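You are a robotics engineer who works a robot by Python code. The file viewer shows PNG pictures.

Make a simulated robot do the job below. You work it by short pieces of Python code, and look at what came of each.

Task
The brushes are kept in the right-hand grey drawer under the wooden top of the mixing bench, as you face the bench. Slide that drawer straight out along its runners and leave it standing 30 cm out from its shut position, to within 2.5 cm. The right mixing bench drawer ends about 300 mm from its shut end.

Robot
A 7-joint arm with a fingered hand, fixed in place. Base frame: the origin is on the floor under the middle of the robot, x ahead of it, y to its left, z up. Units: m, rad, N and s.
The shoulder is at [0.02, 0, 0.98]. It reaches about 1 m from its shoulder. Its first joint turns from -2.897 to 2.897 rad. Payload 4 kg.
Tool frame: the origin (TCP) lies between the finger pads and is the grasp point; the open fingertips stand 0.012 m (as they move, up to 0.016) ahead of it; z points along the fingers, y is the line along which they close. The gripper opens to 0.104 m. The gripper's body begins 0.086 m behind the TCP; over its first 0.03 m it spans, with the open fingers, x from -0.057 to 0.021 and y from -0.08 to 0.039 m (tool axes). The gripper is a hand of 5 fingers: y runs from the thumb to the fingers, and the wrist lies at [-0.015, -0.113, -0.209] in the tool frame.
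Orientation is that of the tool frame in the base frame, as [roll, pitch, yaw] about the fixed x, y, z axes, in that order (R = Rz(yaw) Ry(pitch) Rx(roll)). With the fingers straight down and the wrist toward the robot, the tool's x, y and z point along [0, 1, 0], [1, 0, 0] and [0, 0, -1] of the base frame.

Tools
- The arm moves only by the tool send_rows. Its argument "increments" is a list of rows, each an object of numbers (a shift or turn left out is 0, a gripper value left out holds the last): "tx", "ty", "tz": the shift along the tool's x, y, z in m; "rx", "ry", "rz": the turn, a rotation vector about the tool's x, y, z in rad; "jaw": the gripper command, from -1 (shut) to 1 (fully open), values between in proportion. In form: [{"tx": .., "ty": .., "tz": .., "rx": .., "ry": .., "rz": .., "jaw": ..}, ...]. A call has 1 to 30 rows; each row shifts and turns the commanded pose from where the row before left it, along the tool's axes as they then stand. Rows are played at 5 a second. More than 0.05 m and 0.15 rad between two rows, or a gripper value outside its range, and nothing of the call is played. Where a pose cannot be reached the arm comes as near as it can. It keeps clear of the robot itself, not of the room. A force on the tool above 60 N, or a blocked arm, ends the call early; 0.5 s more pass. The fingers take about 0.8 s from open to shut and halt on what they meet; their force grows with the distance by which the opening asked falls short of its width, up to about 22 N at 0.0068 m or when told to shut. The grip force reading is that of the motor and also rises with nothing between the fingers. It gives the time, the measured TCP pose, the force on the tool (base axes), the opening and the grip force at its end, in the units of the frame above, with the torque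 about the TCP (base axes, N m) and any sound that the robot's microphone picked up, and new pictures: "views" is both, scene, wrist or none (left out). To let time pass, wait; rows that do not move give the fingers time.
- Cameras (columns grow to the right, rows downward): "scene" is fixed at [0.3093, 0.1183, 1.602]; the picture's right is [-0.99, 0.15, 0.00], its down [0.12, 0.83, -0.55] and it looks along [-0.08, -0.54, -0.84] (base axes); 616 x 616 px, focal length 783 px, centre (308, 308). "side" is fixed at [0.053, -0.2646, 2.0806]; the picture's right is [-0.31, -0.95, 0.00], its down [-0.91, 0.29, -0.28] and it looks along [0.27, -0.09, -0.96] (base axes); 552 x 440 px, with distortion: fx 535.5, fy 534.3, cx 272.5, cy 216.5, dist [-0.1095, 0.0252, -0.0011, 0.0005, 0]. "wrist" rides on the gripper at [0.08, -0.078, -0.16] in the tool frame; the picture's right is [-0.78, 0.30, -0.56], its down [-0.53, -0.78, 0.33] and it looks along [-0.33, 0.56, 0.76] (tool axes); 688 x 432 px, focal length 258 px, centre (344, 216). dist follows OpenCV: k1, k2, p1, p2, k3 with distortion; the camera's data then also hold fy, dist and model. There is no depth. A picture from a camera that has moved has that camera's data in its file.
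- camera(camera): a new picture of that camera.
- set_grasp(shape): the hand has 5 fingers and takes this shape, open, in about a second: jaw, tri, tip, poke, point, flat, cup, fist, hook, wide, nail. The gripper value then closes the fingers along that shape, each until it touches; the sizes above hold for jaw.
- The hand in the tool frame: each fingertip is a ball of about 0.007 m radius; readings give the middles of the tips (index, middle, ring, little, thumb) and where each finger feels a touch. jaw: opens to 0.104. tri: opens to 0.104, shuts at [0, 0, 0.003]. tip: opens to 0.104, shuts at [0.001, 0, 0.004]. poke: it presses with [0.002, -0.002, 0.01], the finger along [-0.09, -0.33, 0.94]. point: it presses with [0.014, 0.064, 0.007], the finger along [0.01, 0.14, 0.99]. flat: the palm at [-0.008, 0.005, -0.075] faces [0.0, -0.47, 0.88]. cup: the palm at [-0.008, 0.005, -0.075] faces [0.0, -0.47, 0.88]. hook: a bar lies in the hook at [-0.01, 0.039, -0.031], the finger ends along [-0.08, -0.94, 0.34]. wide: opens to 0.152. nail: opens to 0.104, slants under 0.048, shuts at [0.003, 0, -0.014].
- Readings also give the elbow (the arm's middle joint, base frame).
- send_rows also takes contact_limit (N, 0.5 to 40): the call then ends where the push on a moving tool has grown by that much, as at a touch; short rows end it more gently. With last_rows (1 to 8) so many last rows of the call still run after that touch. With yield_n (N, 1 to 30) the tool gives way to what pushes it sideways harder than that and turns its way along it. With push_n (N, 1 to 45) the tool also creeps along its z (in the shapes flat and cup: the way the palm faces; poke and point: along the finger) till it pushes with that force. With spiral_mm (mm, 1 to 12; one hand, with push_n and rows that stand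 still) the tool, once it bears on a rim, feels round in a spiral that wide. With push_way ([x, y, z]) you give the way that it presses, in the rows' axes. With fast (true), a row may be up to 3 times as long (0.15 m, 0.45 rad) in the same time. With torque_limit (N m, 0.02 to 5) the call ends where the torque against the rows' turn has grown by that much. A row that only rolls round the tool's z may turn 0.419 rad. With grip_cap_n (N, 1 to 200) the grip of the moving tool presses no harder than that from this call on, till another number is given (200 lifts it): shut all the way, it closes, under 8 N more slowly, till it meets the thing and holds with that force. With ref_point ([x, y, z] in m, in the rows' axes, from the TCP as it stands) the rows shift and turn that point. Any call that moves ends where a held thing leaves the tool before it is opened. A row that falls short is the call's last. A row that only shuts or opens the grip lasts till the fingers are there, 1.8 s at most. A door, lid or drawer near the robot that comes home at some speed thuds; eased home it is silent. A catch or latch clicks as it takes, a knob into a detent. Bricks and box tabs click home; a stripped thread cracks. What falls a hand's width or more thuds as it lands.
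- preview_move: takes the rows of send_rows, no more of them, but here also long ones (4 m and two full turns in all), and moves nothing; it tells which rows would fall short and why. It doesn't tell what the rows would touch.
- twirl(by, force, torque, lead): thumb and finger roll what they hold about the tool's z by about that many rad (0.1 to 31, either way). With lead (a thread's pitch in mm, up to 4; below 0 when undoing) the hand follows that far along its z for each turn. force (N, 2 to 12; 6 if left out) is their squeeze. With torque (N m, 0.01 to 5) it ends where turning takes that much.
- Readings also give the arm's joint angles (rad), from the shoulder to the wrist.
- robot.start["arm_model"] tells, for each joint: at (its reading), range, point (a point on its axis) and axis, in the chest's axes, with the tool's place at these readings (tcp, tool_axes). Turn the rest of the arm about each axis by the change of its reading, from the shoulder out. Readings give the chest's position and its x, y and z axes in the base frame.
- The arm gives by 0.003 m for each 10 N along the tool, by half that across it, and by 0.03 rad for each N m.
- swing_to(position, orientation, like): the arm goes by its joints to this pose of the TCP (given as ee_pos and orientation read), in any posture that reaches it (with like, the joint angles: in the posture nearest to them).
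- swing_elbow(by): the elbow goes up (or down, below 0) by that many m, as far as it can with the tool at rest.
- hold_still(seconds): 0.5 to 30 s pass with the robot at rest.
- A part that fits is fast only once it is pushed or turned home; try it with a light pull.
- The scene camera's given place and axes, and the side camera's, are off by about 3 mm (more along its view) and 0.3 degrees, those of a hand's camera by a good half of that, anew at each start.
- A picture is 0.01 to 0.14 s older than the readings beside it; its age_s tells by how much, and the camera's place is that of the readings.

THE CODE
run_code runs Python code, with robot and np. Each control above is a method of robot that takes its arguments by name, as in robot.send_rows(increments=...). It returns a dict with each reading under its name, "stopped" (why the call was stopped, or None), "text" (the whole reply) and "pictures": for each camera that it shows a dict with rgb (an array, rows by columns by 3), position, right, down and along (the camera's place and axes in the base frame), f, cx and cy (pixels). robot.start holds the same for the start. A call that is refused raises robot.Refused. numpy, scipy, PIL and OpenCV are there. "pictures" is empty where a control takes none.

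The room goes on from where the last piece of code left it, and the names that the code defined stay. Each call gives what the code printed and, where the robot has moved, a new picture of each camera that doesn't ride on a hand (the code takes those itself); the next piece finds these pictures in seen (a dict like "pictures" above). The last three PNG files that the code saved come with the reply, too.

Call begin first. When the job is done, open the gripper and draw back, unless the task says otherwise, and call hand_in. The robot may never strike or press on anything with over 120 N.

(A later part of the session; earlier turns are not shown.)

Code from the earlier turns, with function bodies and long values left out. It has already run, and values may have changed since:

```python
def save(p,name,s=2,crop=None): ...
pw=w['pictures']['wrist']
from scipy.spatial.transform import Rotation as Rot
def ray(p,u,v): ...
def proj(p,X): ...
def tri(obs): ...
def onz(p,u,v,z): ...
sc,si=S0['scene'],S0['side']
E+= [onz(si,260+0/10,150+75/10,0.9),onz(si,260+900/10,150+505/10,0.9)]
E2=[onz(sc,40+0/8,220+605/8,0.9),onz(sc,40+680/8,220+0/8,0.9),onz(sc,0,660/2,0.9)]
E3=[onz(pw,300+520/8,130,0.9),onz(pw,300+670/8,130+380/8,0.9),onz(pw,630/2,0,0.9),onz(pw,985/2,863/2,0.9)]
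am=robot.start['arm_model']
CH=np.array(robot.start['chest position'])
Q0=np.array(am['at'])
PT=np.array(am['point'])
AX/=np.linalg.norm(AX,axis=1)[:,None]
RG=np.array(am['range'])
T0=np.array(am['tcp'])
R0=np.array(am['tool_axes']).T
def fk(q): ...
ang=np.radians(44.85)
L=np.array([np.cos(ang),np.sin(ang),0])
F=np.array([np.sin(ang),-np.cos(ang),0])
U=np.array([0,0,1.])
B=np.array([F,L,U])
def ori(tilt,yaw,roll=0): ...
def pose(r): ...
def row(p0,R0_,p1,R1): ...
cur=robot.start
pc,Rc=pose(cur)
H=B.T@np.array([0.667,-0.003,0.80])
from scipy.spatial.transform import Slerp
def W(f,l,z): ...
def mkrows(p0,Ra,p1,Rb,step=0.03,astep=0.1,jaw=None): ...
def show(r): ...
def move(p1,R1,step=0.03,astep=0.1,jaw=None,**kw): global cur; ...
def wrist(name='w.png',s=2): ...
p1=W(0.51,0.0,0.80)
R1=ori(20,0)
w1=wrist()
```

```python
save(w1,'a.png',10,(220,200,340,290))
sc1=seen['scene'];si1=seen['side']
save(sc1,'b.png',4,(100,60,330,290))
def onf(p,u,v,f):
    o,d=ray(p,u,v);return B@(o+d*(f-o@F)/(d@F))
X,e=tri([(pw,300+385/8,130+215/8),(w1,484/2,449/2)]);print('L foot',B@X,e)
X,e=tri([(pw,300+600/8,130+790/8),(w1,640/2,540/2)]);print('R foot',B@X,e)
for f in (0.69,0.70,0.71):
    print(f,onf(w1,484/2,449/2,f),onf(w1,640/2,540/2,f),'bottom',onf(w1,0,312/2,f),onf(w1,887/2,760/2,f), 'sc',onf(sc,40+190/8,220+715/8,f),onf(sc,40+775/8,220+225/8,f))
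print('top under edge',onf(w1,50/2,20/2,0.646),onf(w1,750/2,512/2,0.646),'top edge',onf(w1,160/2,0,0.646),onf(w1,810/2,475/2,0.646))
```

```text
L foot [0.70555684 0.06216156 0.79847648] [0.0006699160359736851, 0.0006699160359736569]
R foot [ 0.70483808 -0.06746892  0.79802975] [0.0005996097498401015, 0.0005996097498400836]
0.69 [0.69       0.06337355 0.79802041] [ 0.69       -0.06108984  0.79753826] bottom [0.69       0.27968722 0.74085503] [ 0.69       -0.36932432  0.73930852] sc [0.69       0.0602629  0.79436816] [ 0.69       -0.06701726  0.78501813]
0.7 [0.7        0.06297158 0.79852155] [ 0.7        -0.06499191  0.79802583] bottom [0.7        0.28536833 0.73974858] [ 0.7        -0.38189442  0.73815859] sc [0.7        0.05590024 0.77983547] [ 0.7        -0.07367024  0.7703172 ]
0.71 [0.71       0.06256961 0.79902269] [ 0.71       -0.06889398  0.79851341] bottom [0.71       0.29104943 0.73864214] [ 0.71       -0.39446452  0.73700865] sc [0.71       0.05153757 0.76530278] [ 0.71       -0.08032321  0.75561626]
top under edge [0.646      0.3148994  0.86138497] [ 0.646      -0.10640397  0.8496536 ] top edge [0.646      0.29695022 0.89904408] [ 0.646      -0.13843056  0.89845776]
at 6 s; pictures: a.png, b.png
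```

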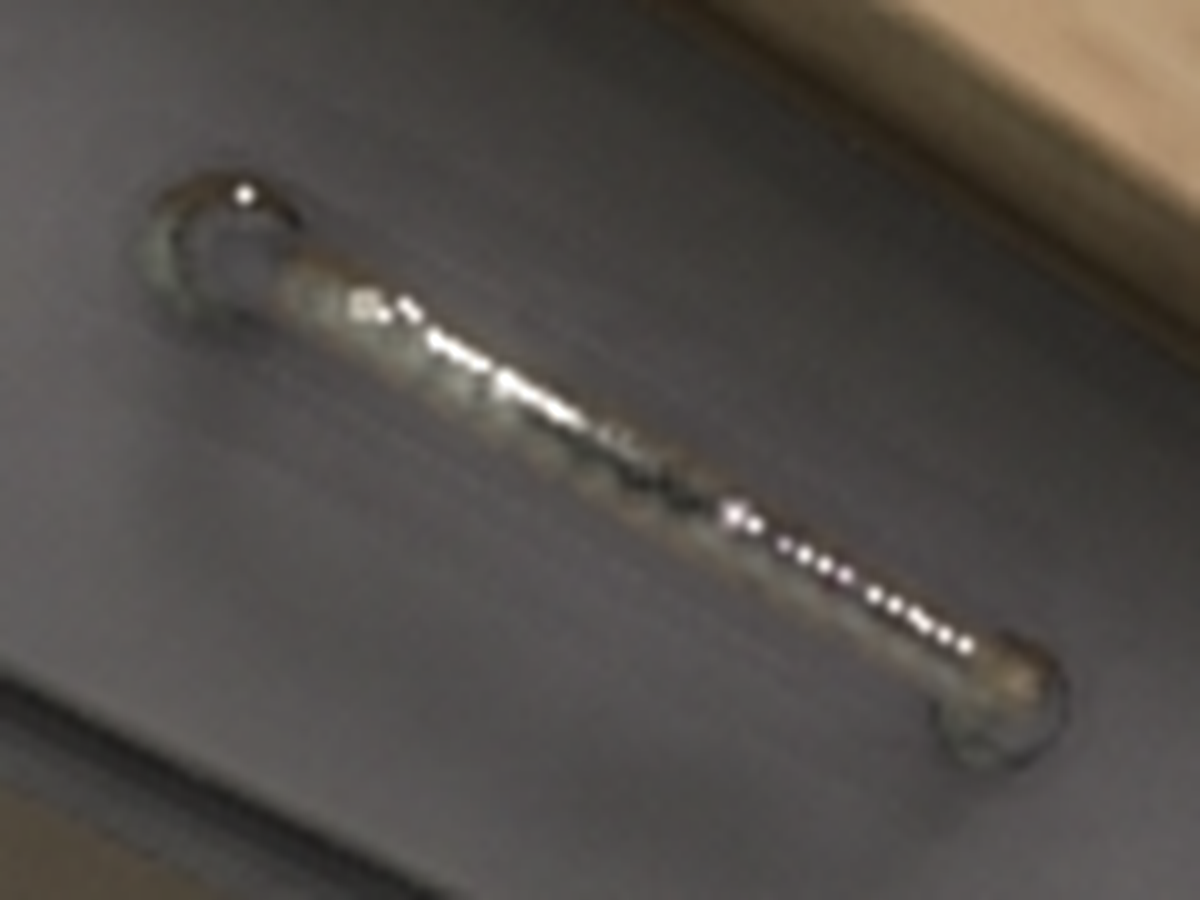

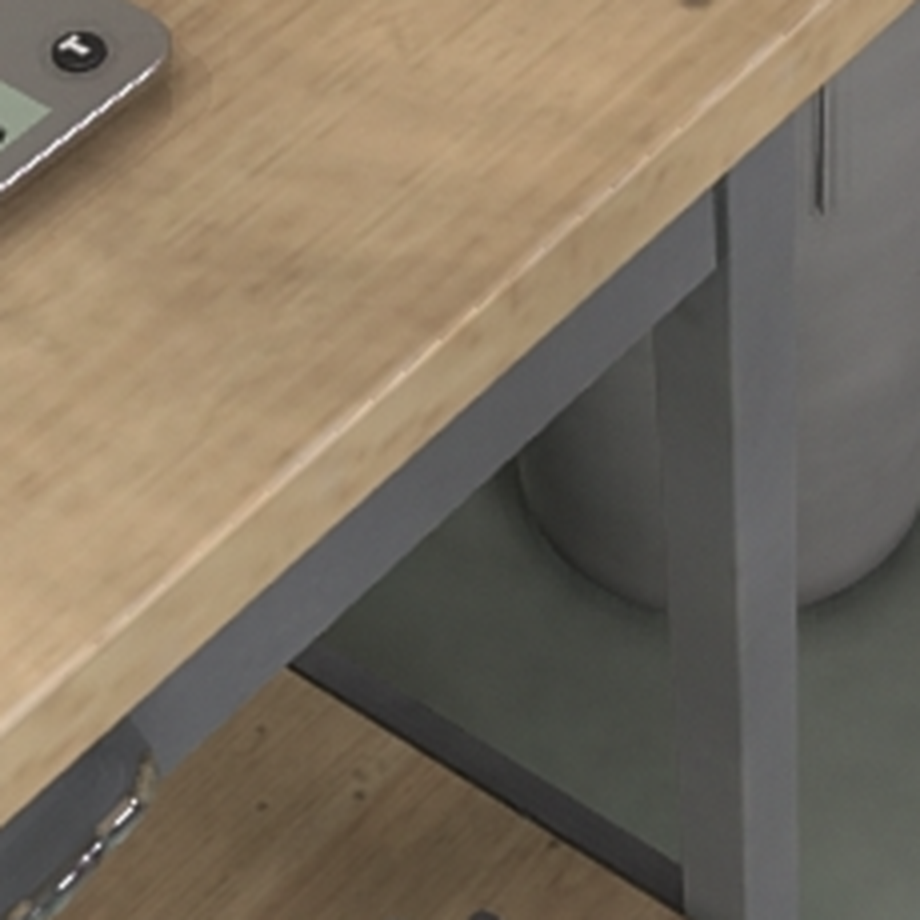

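```python
from scipy.optimize import least_squares
def ik(p,R,q0,w=1e-3):
    def res(q):
        pp,RR,_,_=fk(q)
        return np.r_[pp-p,0.3*Rot.from_matrix(RR@R.T).as_rotvec(),w*(q-q0)]
    s=least_squares(res,np.clip(q0,RG[:,0]+1e-4,RG[:,1]-1e-4),bounds=(RG[:,0],RG[:,1]))
    return s.x,np.linalg.norm(s.fun[:6])
qc=np.array(cur['joint angles']);print(fk(qc)[0],cur['ee_pos'])
np.set_printoptions(precision=3,suppress=True,linewidth=160)
for tilt,yaw in [(10,30),(10,35),(10,40),(15,35),(15,40),(5,35),(20,40)]:
    R=ori(tilt,yaw);q=qc.copy();print('==',tilt,yaw)
    for f in (0.60,0.668,0.55,0.45,0.368,0.33):
        q,e=ik(W(f,0,0.798),R,q);P=fk(q)[2]
        print(f,round(e,4),q,'elb',B@P[3],'wr',B@P[5])
    pc,Rc=pose(cur);H=W(0.668,0,0.798);p1=H-F*0.1
    rows=[row(pc,Rc,p1,R),row(p1,R,H,R)]+[row(H,R,H-F*0.05,R)]*7
    print(robot.preview_move(increments=rows)['text'].split('\n')[0])
```

```text
[ 0.35989122 -0.36354032  0.79957973] [0.3595, -0.3634, 0.7993]
== 10 30
0.6 0.0 [ 1.756  1.497  0.723  1.726 -1.425 -1.336 -0.155] elb [ 0.229 -0.298  1.008] wr [ 0.412 -0.126  0.723]
0.668 0.0 [ 1.651  1.529  0.764  1.522 -1.394 -1.275 -0.051] elb [ 0.261 -0.274  0.996] wr [ 0.48  -0.126  0.723]
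0.55 0.0 [ 1.828  1.478  0.68   1.858 -1.464 -1.383 -0.223] elb [ 0.205 -0.312  1.015] wr [ 0.362 -0.126  0.723]
0.45 0.0 [ 1.965  1.456  0.557  2.083 -1.59  -1.476 -0.347] elb [ 0.159 -0.334  1.023] wr [ 0.262 -0.126  0.723]
0.368 0.0 [ 2.075  1.45   0.409  2.224 -1.752 -1.55  -0.44 ] elb [ 0.12  -0.347  1.025] wr [ 0.18  -0.126  0.723]
0.33 0.0 [ 2.126  1.451  0.323  2.273 -1.846 -1.583 -0.481] elb [ 0.101 -0.352  1.025] wr [ 0.142 -0.126  0.723]
every row is in reach
== 10 35
0.6 0.0 [ 1.727  1.469  0.683  1.677 -1.482 -1.364 -0.04 ] elb [ 0.237 -0.29   1.018] wr [ 0.424 -0.142  0.723]
0.668 0.0 [ 1.623  1.507  0.719  1.467 -1.453 -1.308  0.07 ] elb [ 0.269 -0.266  1.004] wr [ 0.492 -0.142  0.723]
0.55 0.0 [ 1.799  1.447  0.644  1.812 -1.519 -1.408 -0.113] elb [ 0.214 -0.305  1.027] wr [ 0.374 -0.142  0.723]
0.45 0.0 [ 1.934  1.419  0.533  2.041 -1.639 -1.495 -0.245] elb [ 0.169 -0.328  1.037] wr [ 0.274 -0.142  0.723]
0.368 0.0 [ 2.043  1.412  0.398  2.186 -1.793 -1.563 -0.346] elb [ 0.131 -0.342  1.04 ] wr [ 0.192 -0.142  0.723]
0.33 0.0 [ 2.094  1.413  0.32   2.238 -1.883 -1.593 -0.391] elb [ 0.112 -0.347  1.039] wr [ 0.154 -0.142  0.723]
every row is in reach
== 10 40
0.6 0.0 [ 1.695  1.447  0.642  1.622 -1.536 -1.402  0.069] elb [ 0.246 -0.282  1.027] wr [ 0.437 -0.157  0.723]
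0.668 0.0 [ 1.592  1.492  0.675  1.406 -1.507 -1.35   0.186] elb [ 0.277 -0.258  1.009] wr [ 0.505 -0.157  0.723]
0.55 0.0 [ 1.765  1.421  0.608  1.761 -1.571 -1.442 -0.008] elb [ 0.224 -0.297  1.036] wr [ 0.387 -0.157  0.723]
0.45 0.0 [ 1.899  1.388  0.507  1.996 -1.686 -1.522 -0.15 ] elb [ 0.18  -0.32   1.049] wr [ 0.287 -0.157  0.723]
0.368 0.0 [ 2.006  1.379  0.385  2.146 -1.832 -1.584 -0.259] elb [ 0.143 -0.335  1.052] wr [ 0.205 -0.157  0.723]
0.33 0.0 [ 2.056  1.379  0.314  2.201 -1.918 -1.611 -0.307] elb [ 0.125 -0.341  1.052] wr [ 0.167 -0.157  0.723]
every row is in reach
== 15 35
0.6 0.0 [ 1.744  1.416  0.688  1.721 -1.46  -1.276 -0.034] elb [ 0.231 -0.292  1.038] wr [ 0.419 -0.145  0.743]
0.668 0.0 [ 1.638  1.455  0.719  1.513 -1.438 -1.22   0.076] elb [ 0.263 -0.269  1.024] wr [ 0.487 -0.145  0.743]
0.55 0.0 [ 1.816  1.393  0.652  1.855 -1.491 -1.32  -0.105] elb [ 0.207 -0.306  1.047] wr [ 0.369 -0.145  0.743]
0.45 0.0 [ 1.955  1.364  0.546  2.085 -1.606 -1.408 -0.234] elb [ 0.16  -0.327  1.058] wr [ 0.269 -0.145  0.743]
0.368 0.0 [ 2.068  1.354  0.411  2.231 -1.76  -1.478 -0.329] elb [ 0.121 -0.341  1.061] wr [ 0.187 -0.145  0.743]
0.33 0.0 [ 2.121  1.353  0.331  2.284 -1.851 -1.509 -0.37 ] elb [ 0.102 -0.346  1.062] wr [ 0.149 -0.145  0.743]
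every row is in reach
== 15 40
0.6 0.0 [ 1.707  1.392  0.641  1.665 -1.521 -1.319  0.08 ] elb [ 0.241 -0.283  1.047] wr [ 0.432 -0.16   0.743]
0.668 0.0 [ 1.603  1.438  0.669  1.451 -1.5   -1.268  0.196] elb [ 0.272 -0.259  1.03 ] wr [ 0.5   -0.16   0.743]
0.55 0.0 [ 1.778  1.365  0.61   1.803 -1.551 -1.359  0.003] elb [ 0.218 -0.296  1.057] wr [ 0.382 -0.16   0.743]
0.45 0.0 [ 1.914  1.33   0.514  2.038 -1.659 -1.441 -0.135] elb [ 0.173 -0.318  1.07 ] wr [ 0.282 -0.16   0.743]
0.368 0.0 [ 2.025  1.318  0.393  2.189 -1.804 -1.505 -0.24 ] elb [ 0.135 -0.333  1.075] wr [ 0.2   -0.16   0.743]
0.33 0.0 [ 2.077  1.317  0.321  2.244 -1.89  -1.533 -0.286] elb [ 0.116 -0.339  1.075] wr [ 0.162 -0.16   0.743]
every row is in reach
== 5 35
0.6 0.0 [ 1.709  1.521  0.681  1.628 -1.504 -1.451 -0.043] elb [ 0.244 -0.287  0.999] wr [ 0.43  -0.137  0.703]
0.668 0.0 [ 1.604  1.559  0.723  1.415 -1.468 -1.393  0.07 ] elb [ 0.274 -0.262  0.984] wr [ 0.498 -0.138  0.703]
0.55 0.0 [ 1.779  1.499  0.64   1.764 -1.544 -1.494 -0.117] elb [ 0.222 -0.302  1.007] wr [ 0.38  -0.137  0.703]
0.45 0.0 [ 1.912  1.473  0.526  1.994 -1.669 -1.579 -0.256] elb [ 0.178 -0.326  1.017] wr [ 0.28  -0.137  0.703]
0.368 0.0 [ 2.017  1.468  0.391  2.139 -1.824 -1.645 -0.362] elb [ 0.141 -0.341  1.019] wr [ 0.198 -0.137  0.703]
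0.33 0.0 [ 2.066  1.47   0.315  2.192 -1.912 -1.674 -0.41 ] elb [ 0.123 -0.347  1.018] wr [ 0.16  -0.137  0.703]
every row is in reach
== 20 40
0.6 0.0 [ 1.715  1.336  0.643  1.703 -1.507 -1.235  0.094] elb [ 0.236 -0.281  1.068] wr [ 0.429 -0.163  0.763]
0.668 0.0 [ 1.611  1.384  0.665  1.491 -1.494 -1.184  0.211] elb [ 0.268 -0.259  1.05 ] wr [ 0.497 -0.163  0.763]
0.55 0.0 [ 1.787  1.308  0.614  1.84  -1.531 -1.276  0.018] elb [ 0.213 -0.294  1.078] wr [ 0.379 -0.163  0.763]
0.45 0.0 [ 1.927  1.27   0.525  2.077 -1.631 -1.358 -0.118] elb [ 0.166 -0.315  1.092] wr [ 0.279 -0.163  0.763]
0.368 0.0 [ 2.041  1.255  0.406  2.229 -1.773 -1.424 -0.219] elb [ 0.127 -0.328  1.098] wr [ 0.197 -0.163  0.763]
0.33 0.0 [ 2.095  1.253  0.334  2.285 -1.861 -1.453 -0.263] elb [ 0.108 -0.334  1.098] wr [ 0.159 -0.163  0.763]
every row is in reach
at 6 s; pictures: scene, side
```

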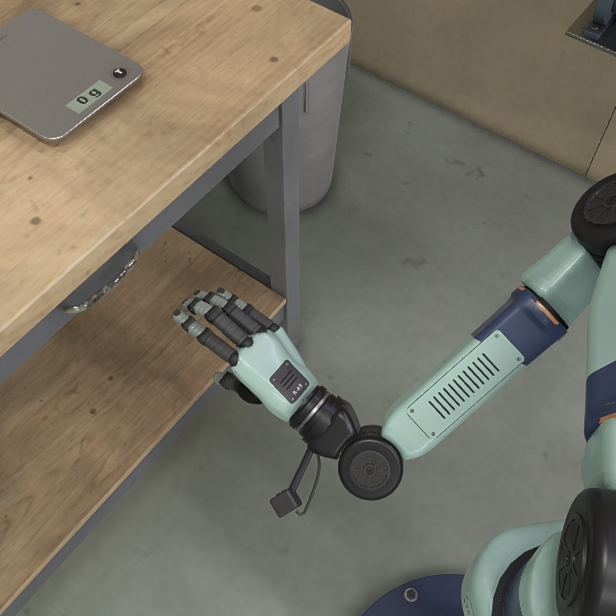

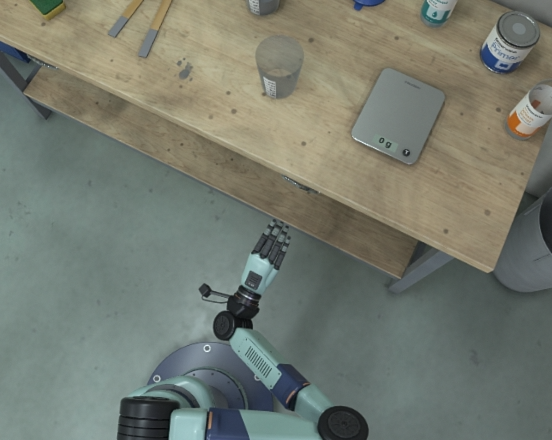

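```python
def ori2(tilt,yaw):
    return Rot.from_rotvec(L*np.radians(tilt)).as_matrix()@Rot.from_rotvec(U*np.radians(yaw)).as_matrix()@np.column_stack([L,U,F])
RGp=ori2(10,32)
pc,Rc=pose(cur);H=W(0.668,0.01,0.798);p1=W(0.60,0.01,0.798)
rows=[row(pc,Rc,p1,RGp),row(p1,RGp,H,RGp)]+[row(H,RGp,H-F*0.05,RGp)]*7
t=robot.preview_move(increments=rows)['text'];print(t)
if t.startswith('every'):
    move(p1,RGp,jaw=-0.15)
    print(cur['text'])
    w2=wrist()
```

```text
every row is in reach
fingertips at the last pose, as now bent (base frame): [[0.243, -0.219, 0.855], [0.24, -0.236, 0.855], [0.232, -0.252, 0.854], [0.21, -0.262, 0.853], [0.226, -0.21, 0.74]]
stop None | bench [0.599 0.008 0.799] F [-0.8 -0.1  0.8] gap 0.0432 grip 0.0 q [1.817, 1.592, 0.82, 1.726, -1.491, -1.251, -0.106] elbow [ 0.211 -0.313  0.97 ]
time_s: 7.7
ee_pos: [0.4283, -0.4191, 0.7987]
orientation: [1.724, -0.092, 1.332]
contact_force: [-0.6, 0.5, 0.8]
ft_torque: [0.0, 0.01, -0.03]
finger_gap: 0.0432
gripper_force: 0.0
shape: jaw
fingertips: [[0.0062, 0.0287, 0.0043], [-0.011, 0.0289, 0.0041], [-0.027, 0.0301, 0.0002], [-0.0436, 0.0318, -0.0129], [-0.0001, -0.0282, 0.0029]]
joint angles: [1.817, 1.592, 0.82, 1.726, -1.491, -1.251, -0.106]
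elbow: [-0.0732, -0.3705, 0.9697]
joints allow a turn about the tool's z of: [5.061, -4.014]
chest position: [0.0004, 0.0004, 0.9796]
chest axes: [[1.0, 0.0, 0.0], [0.0, 1.0, 0.0], [0.0, 0.0, 1.0]]
at 8 s; pictures: scene, side, w.png
```

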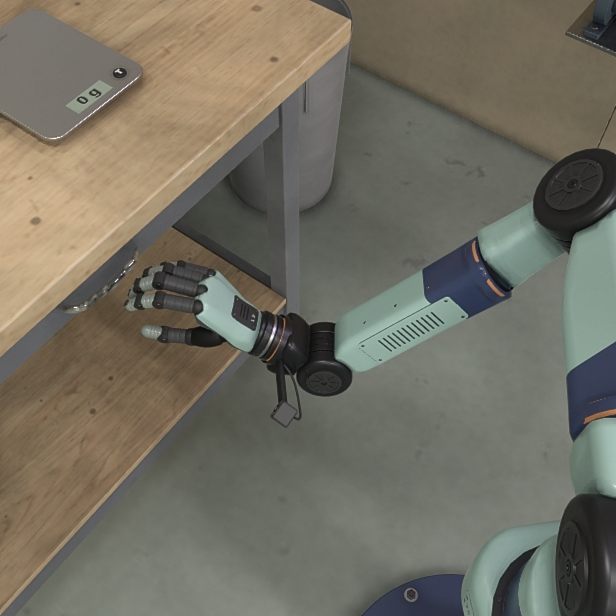

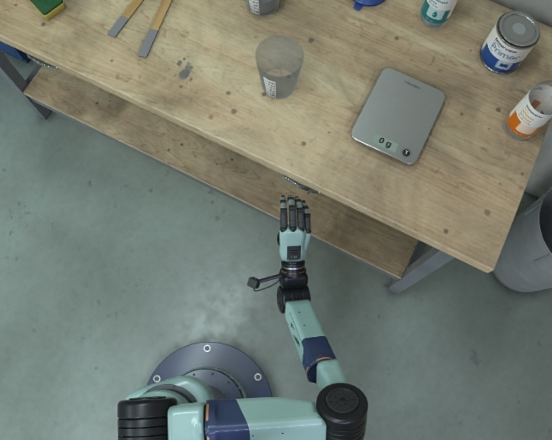

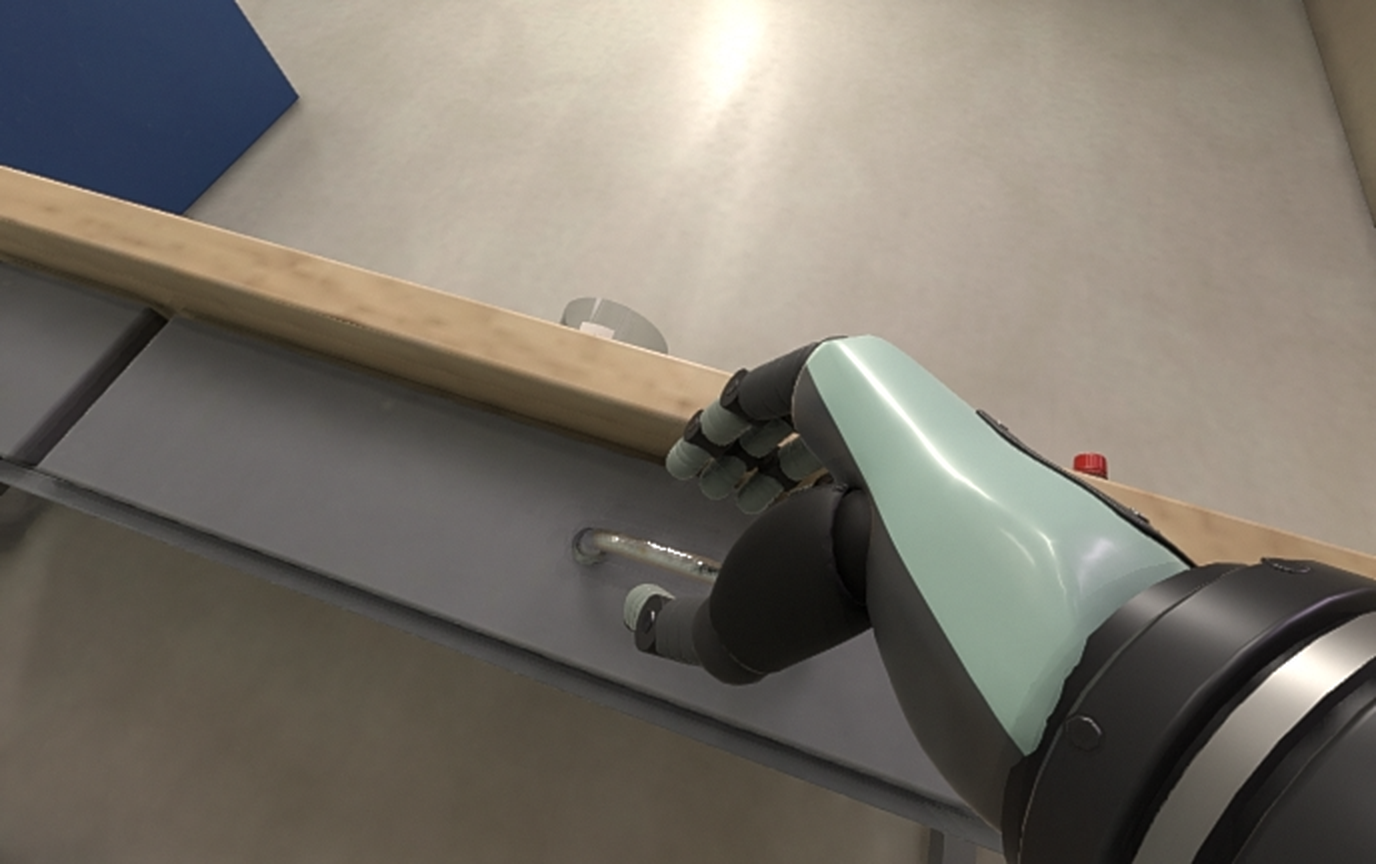

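```python
X,e=tri([(pw,300+385/8,130+215/8),(w1,484/2,449/2),(w2,587/2,546/2)]);print('L foot',B@X,e)
print('corner',onf(w2,36/2,465/2,0.705),onf(w2,170/2,318/2,0.705))
F0=np.array(cur['contact_force'])
move(W(0.669,0.01,0.798),RGp,step=0.01,contact_limit=4)
print(cur['text'])
w3=wrist()
save(robot.camera(camera='scene')['pictures']['scene'],'a.png',5,(30,190,250,380))
```

```text
L foot [0.706 0.063 0.798] [0.0011178575090655188, 0.0005174783982296734, 0.001056012752034498]
corner [0.705 0.397 0.742] [0.705 0.398 0.856]
stop None | bench [0.67  0.012 0.798] F [-0.   0.7  0.1] gap 0.0435 grip 0.1 q [1.691, 1.627, 0.873, 1.511, -1.464, -1.206, -0.007] elbow [ 0.251 -0.284  0.959]
time_s: 11.2
ee_pos: [0.4807, -0.4663, 0.7977]
orientation: [1.714, -0.093, 1.334]
contact_force: [0.5, 0.5, 0.1]
ft_torque: [0.0, -0.02, 0.0]
finger_gap: 0.0435
gripper_force: 0.1
shape: jaw
fingertips: [[0.0062, 0.0287, 0.0043], [-0.011, 0.0289, 0.0041], [-0.027, 0.0301, 0.0002], [-0.0436, 0.0318, -0.0129], [0.0001, -0.0302, 0.0025]]
touch: [-, [-0.0096, 0.0606, -0.0361], -, -, -]
joint angles: [1.691, 1.627, 0.873, 1.511, -1.464, -1.206, -0.007]
elbow: [-0.0241, -0.3783, 0.9591]
joints allow a turn about the tool's z of: [5.061, -4.014]
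chest position: [0.0004, 0.0004, 0.9796]
chest axes: [[1.0, 0.0, 0.0], [0.0, 1.0, 0.0], [0.0, 0.0, 1.0]]
at 11 s; pictures: scene, side, w.png, a.png
```

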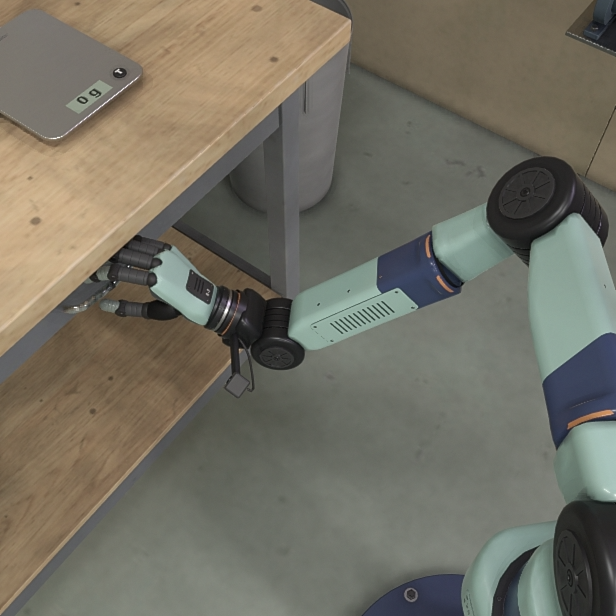

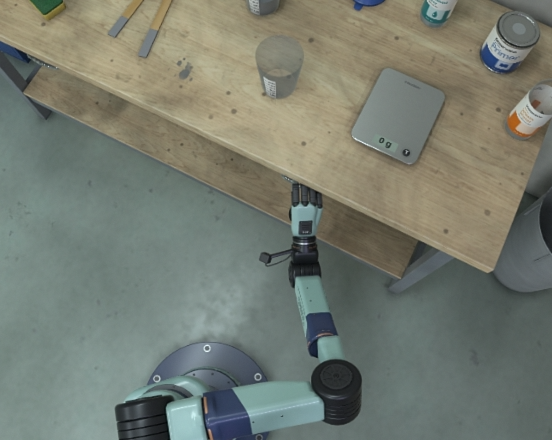

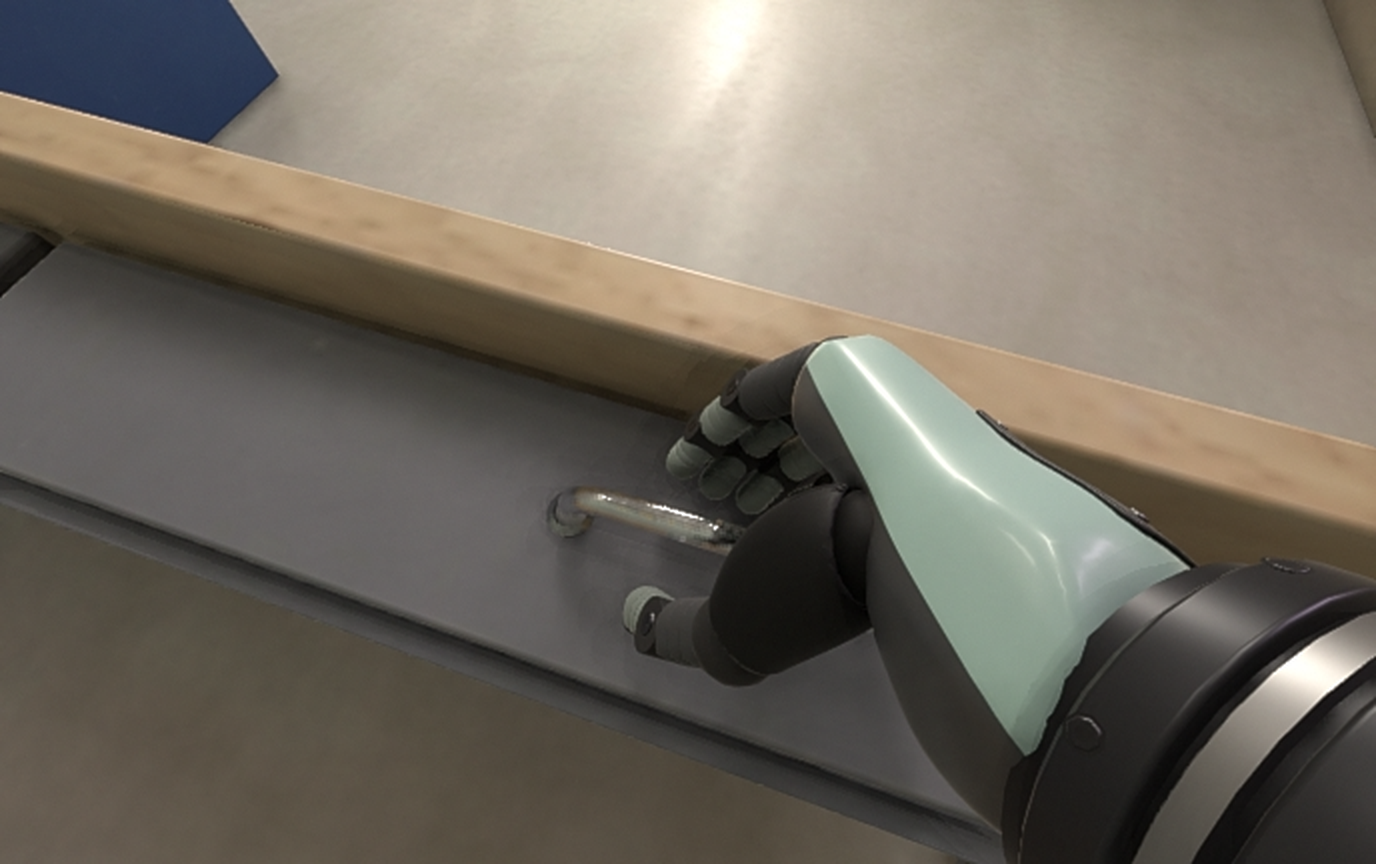

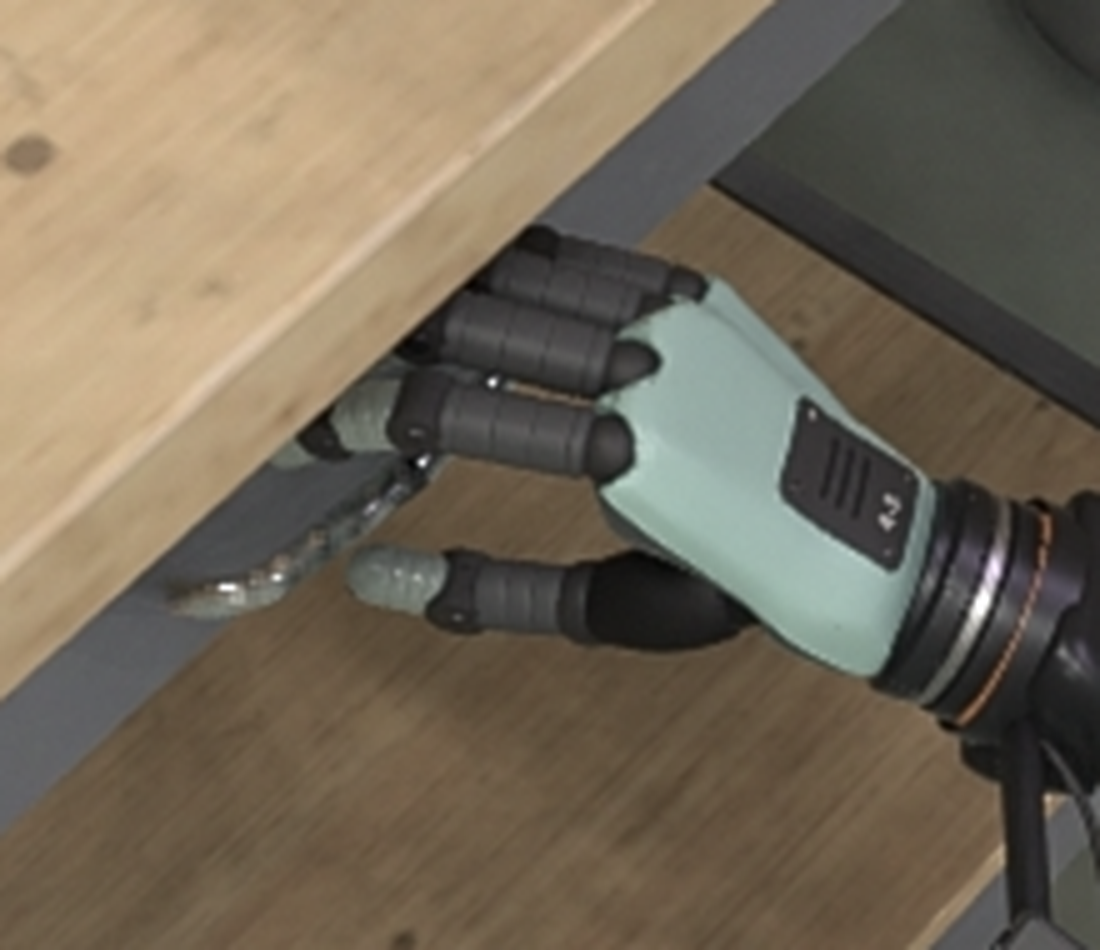

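```python
print('bar',onf(w3,680/2,524/2,0.663),onf(w3,680/2,524/2,0.668),onf(w2,680/2,561/2,0.663))
p,R=pose(cur)
print('touch at',B@(p+R@np.array([-0.0096,0.0606,-0.0361])))
d=R.T@(-U*0.002)
rows=[dict(tx=d[0],ty=d[1],tz=d[2],jaw=-0.3),dict(jaw=-0.6),dict(jaw=-1),dict(),dict(),dict()]
cur=robot.send_rows(increments=[{k:float(v) for k,v in r.items()} or {'tx':0.} for r in rows])
show(cur);print(cur['text'])
w4=wrist()
save(robot.camera(camera='scene')['pictures']['scene'],'a.png',5,(30,190,250,380))
```

```text
bar [0.663 0.01  0.798] [0.668 0.011 0.799] [0.663 0.008 0.799]
touch at [ 0.655 -0.016  0.862]
stop None | bench [0.671 0.012 0.793] F [ 4.5 -0.1  0.2] gap 0.0071 grip 21.9 q [1.688, 1.634, 0.871, 1.504, -1.463, -1.208, -0.009] elbow [ 0.25  -0.284  0.955]
time_s: 13.8
ee_pos: [0.4814, -0.4675, 0.7931]
orientation: [1.716, -0.096, 1.328]
contact_force: [3.1, -3.2, 0.2]
mean force: [1.81, -2.09, 0.18]
ft_torque: [0.05, -0.07, -0.02]
finger_gap: 0.0071
gripper_force: 21.9
shape: jaw
fingertips: [[0.0066, 0.0114, 0.0041], [-0.011, 0.0045, 0.0008], [-0.0258, 0.006, 0.0008], [-0.0431, 0.0081, -0.0125], [-0.0001, -0.005, 0.0]]
touch: [[0.0078, 0.008, 0.0015], -, -, -, [0.0023, -0.0016, -0.003]]
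joint angles: [1.688, 1.634, 0.871, 1.504, -1.463, -1.208, -0.009]
elbow: [-0.025, -0.3775, 0.9546]
joints allow a turn about the tool's z of: [5.061, -4.014]
chest position: [0.0005, 0.0003, 0.9796]
chest axes: [[1.0, 0.0, -0.0001], [0.0, 1.0, 0.0001], [0.0001, -0.0001, 1.0]]
at 14 s; pictures: scene, side, w.png, a.png
```

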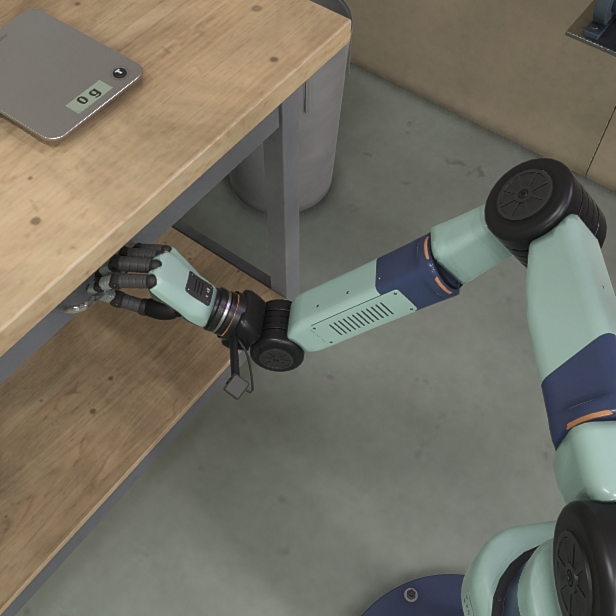

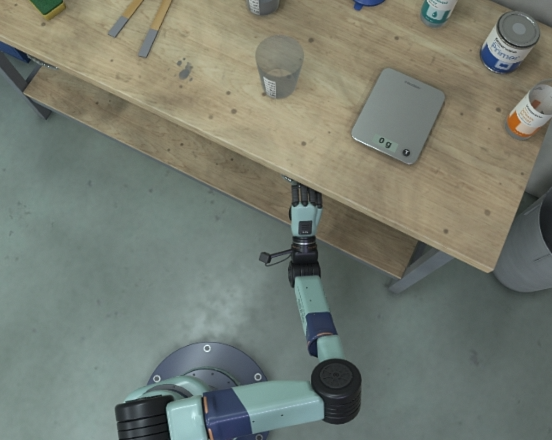

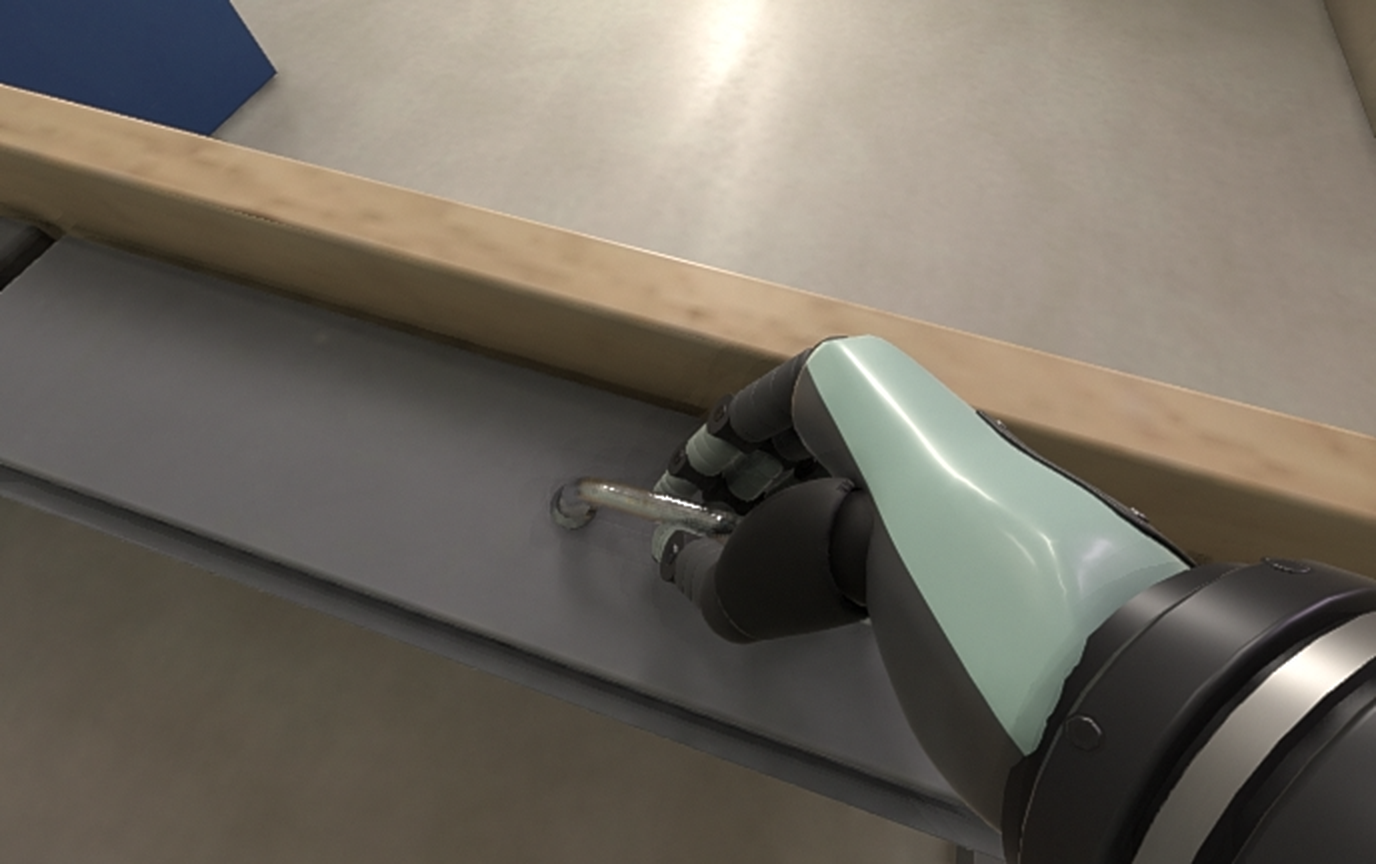

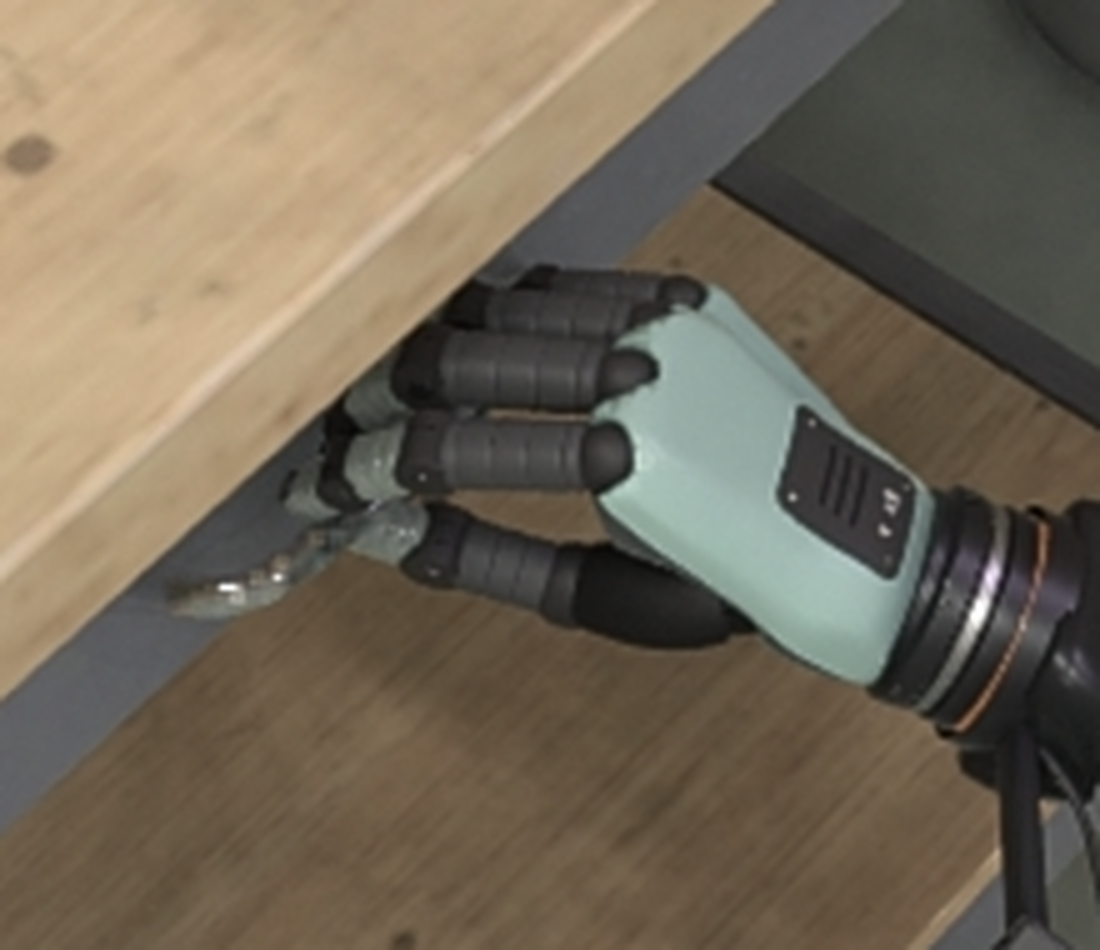

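```python
pG,RG_=pose(cur);fG=pG@F
def pull(dist,step=0.005,**kw):
    global cur
    p,R=pose(cur);n=int(np.ceil(abs(dist)/step));d=R.T@(-F*dist/n)
    cur=robot.send_rows(increments=[dict(tx=float(d[0]),ty=float(d[1]),tz=float(d[2]))]*n,**kw)
    show(cur);print('pulled',fG-np.array(cur['ee_pos'])@F)
pull(0.03,contact_limit=22)
print(cur['text'])
w5=wrist()
```

```text
stop None | bench [0.642 0.013 0.793] F [5.8 1.3 1.1] gap 0.0007 grip 22.2 q [1.735, 1.618, 0.846, 1.597, -1.471, -1.232, -0.058] elbow [ 0.235 -0.292  0.963]
pulled 0.028500193144369357
time_s: 15.7
ee_pos: [0.4623, -0.4463, 0.7932]
orientation: [1.717, -0.089, 1.333]
contact_force: [5.0, -3.2, 1.1]
ft_torque: [-0.18, 0.11, 0.01]
finger_gap: 0.0007
gripper_force: 22.2
shape: jaw
fingertips: [[0.003, 0.0105, 0.0053], [-0.0098, 0.003, 0.0016], [-0.0272, 0.002, 0.0004], [-0.0438, 0.0054, -0.0122], [-0.0012, -0.0041, 0.0018]]
touch: [[0.0032, 0.0092, -0.0012], -, -, [-0.0494, 0.0104, -0.0323], [-0.0002, -0.0009, -0.0034]]
joint angles: [1.735, 1.618, 0.846, 1.597, -1.471, -1.232, -0.058]
elbow: [-0.0409, -0.3727, 0.9632]
joints allow a turn about the tool's z of: [5.061, -4.014]
chest position: [0.0005, 0.0003, 0.9796]
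chest axes: [[1.0, 0.0, -0.0001], [0.0, 1.0, 0.0001], [0.0001, -0.0001, 1.0]]
at 16 s; pictures: scene, side, w.png
```

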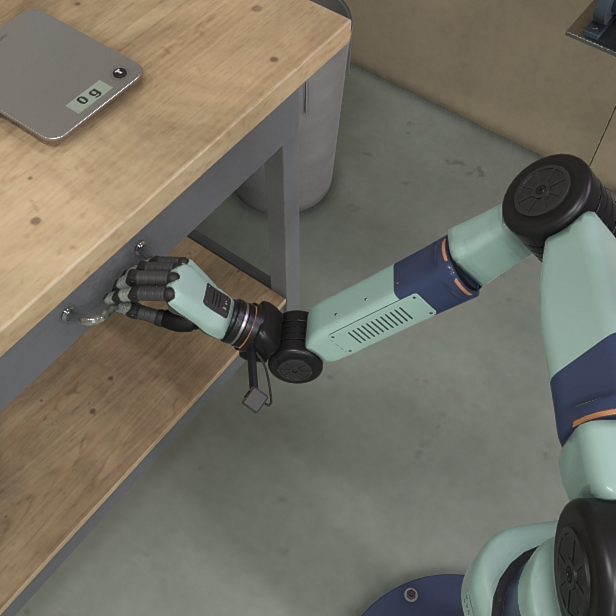

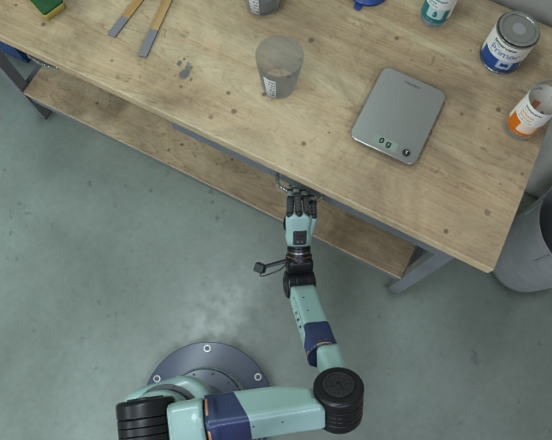

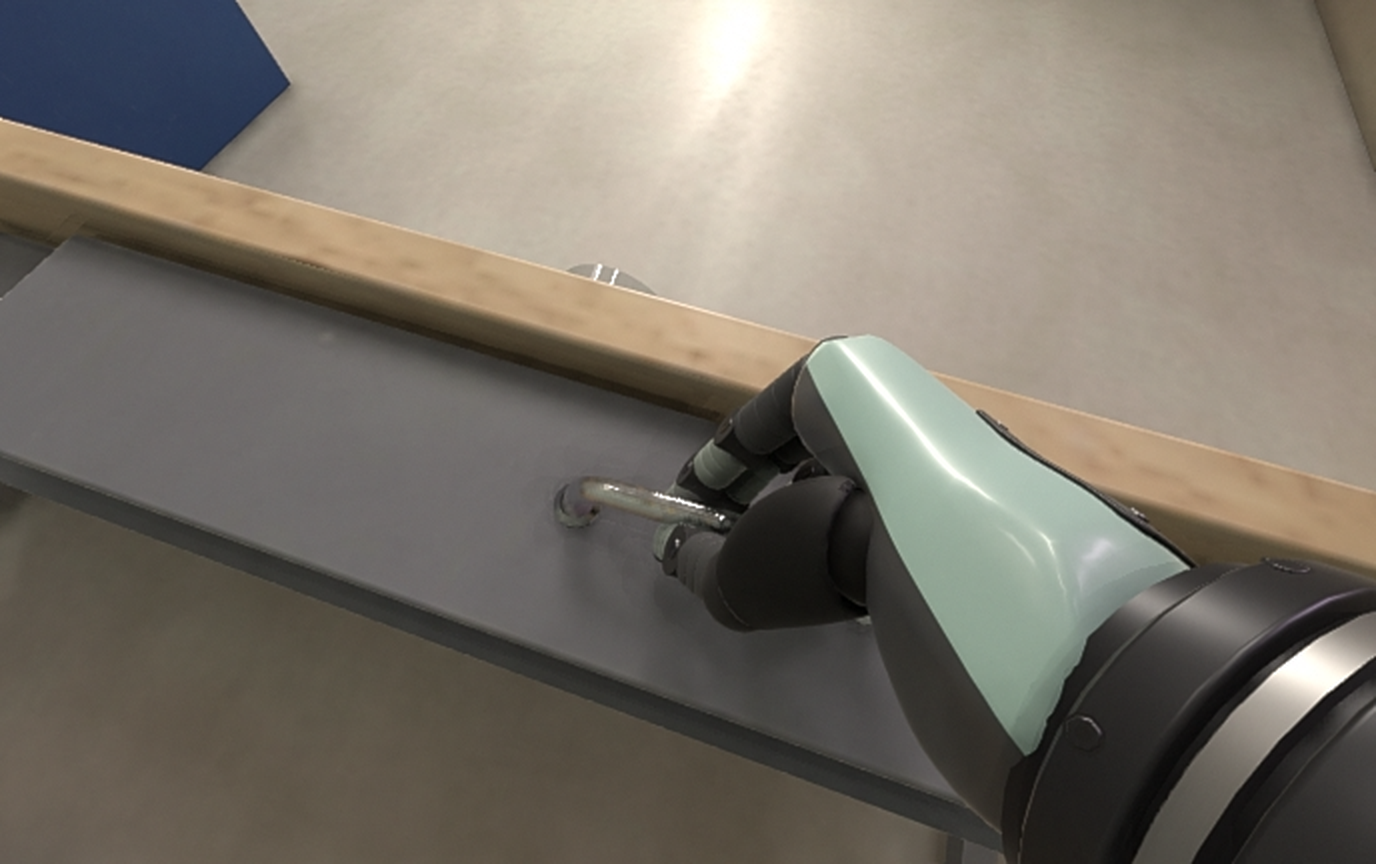

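```python
pull(0.13,contact_limit=15)
print(cur['text'])
w6=wrist()
```

```text
stop None | bench [0.511 0.013 0.794] F [ 5.9  3.8 -0.7] gap 0.0016 grip 21.3 q [1.946, 1.585, 0.723, 1.943, -1.567, -1.333, -0.23] elbow [ 0.166 -0.336  0.976]
pulled 0.15988203405452706
time_s: 21.4
ee_pos: [0.3699, -0.3529, 0.7942]
orientation: [1.715, -0.092, 1.331]
contact_force: [6.9, -1.5, -0.7]
ft_torque: [-0.02, -0.04, -0.03]
finger_gap: 0.0016
gripper_force: 21.3
shape: jaw
fingertips: [[0.0008, 0.0079, 0.0033], [-0.0095, 0.0037, 0.0029], [-0.0272, 0.002, 0.0004], [-0.0484, 0.0071, -0.0114], [-0.0036, -0.0039, 0.0004]]
touch: [[0.0029, 0.0079, -0.0027], -, -, [-0.053, 0.0106, -0.0329], [-0.0036, -0.0005, -0.004]]
joint angles: [1.946, 1.585, 0.723, 1.943, -1.567, -1.333, -0.23]
elbow: [-0.1208, -0.3547, 0.9761]
joints allow a turn about the tool's z of: [5.061, -4.014]
chest position: [0.0006, 0.0004, 0.9796]
chest axes: [[1.0, 0.0, -0.0002], [0.0, 1.0, 0.0], [0.0002, 0.0, 1.0]]
at 21 s; pictures: scene, side, w.png
```

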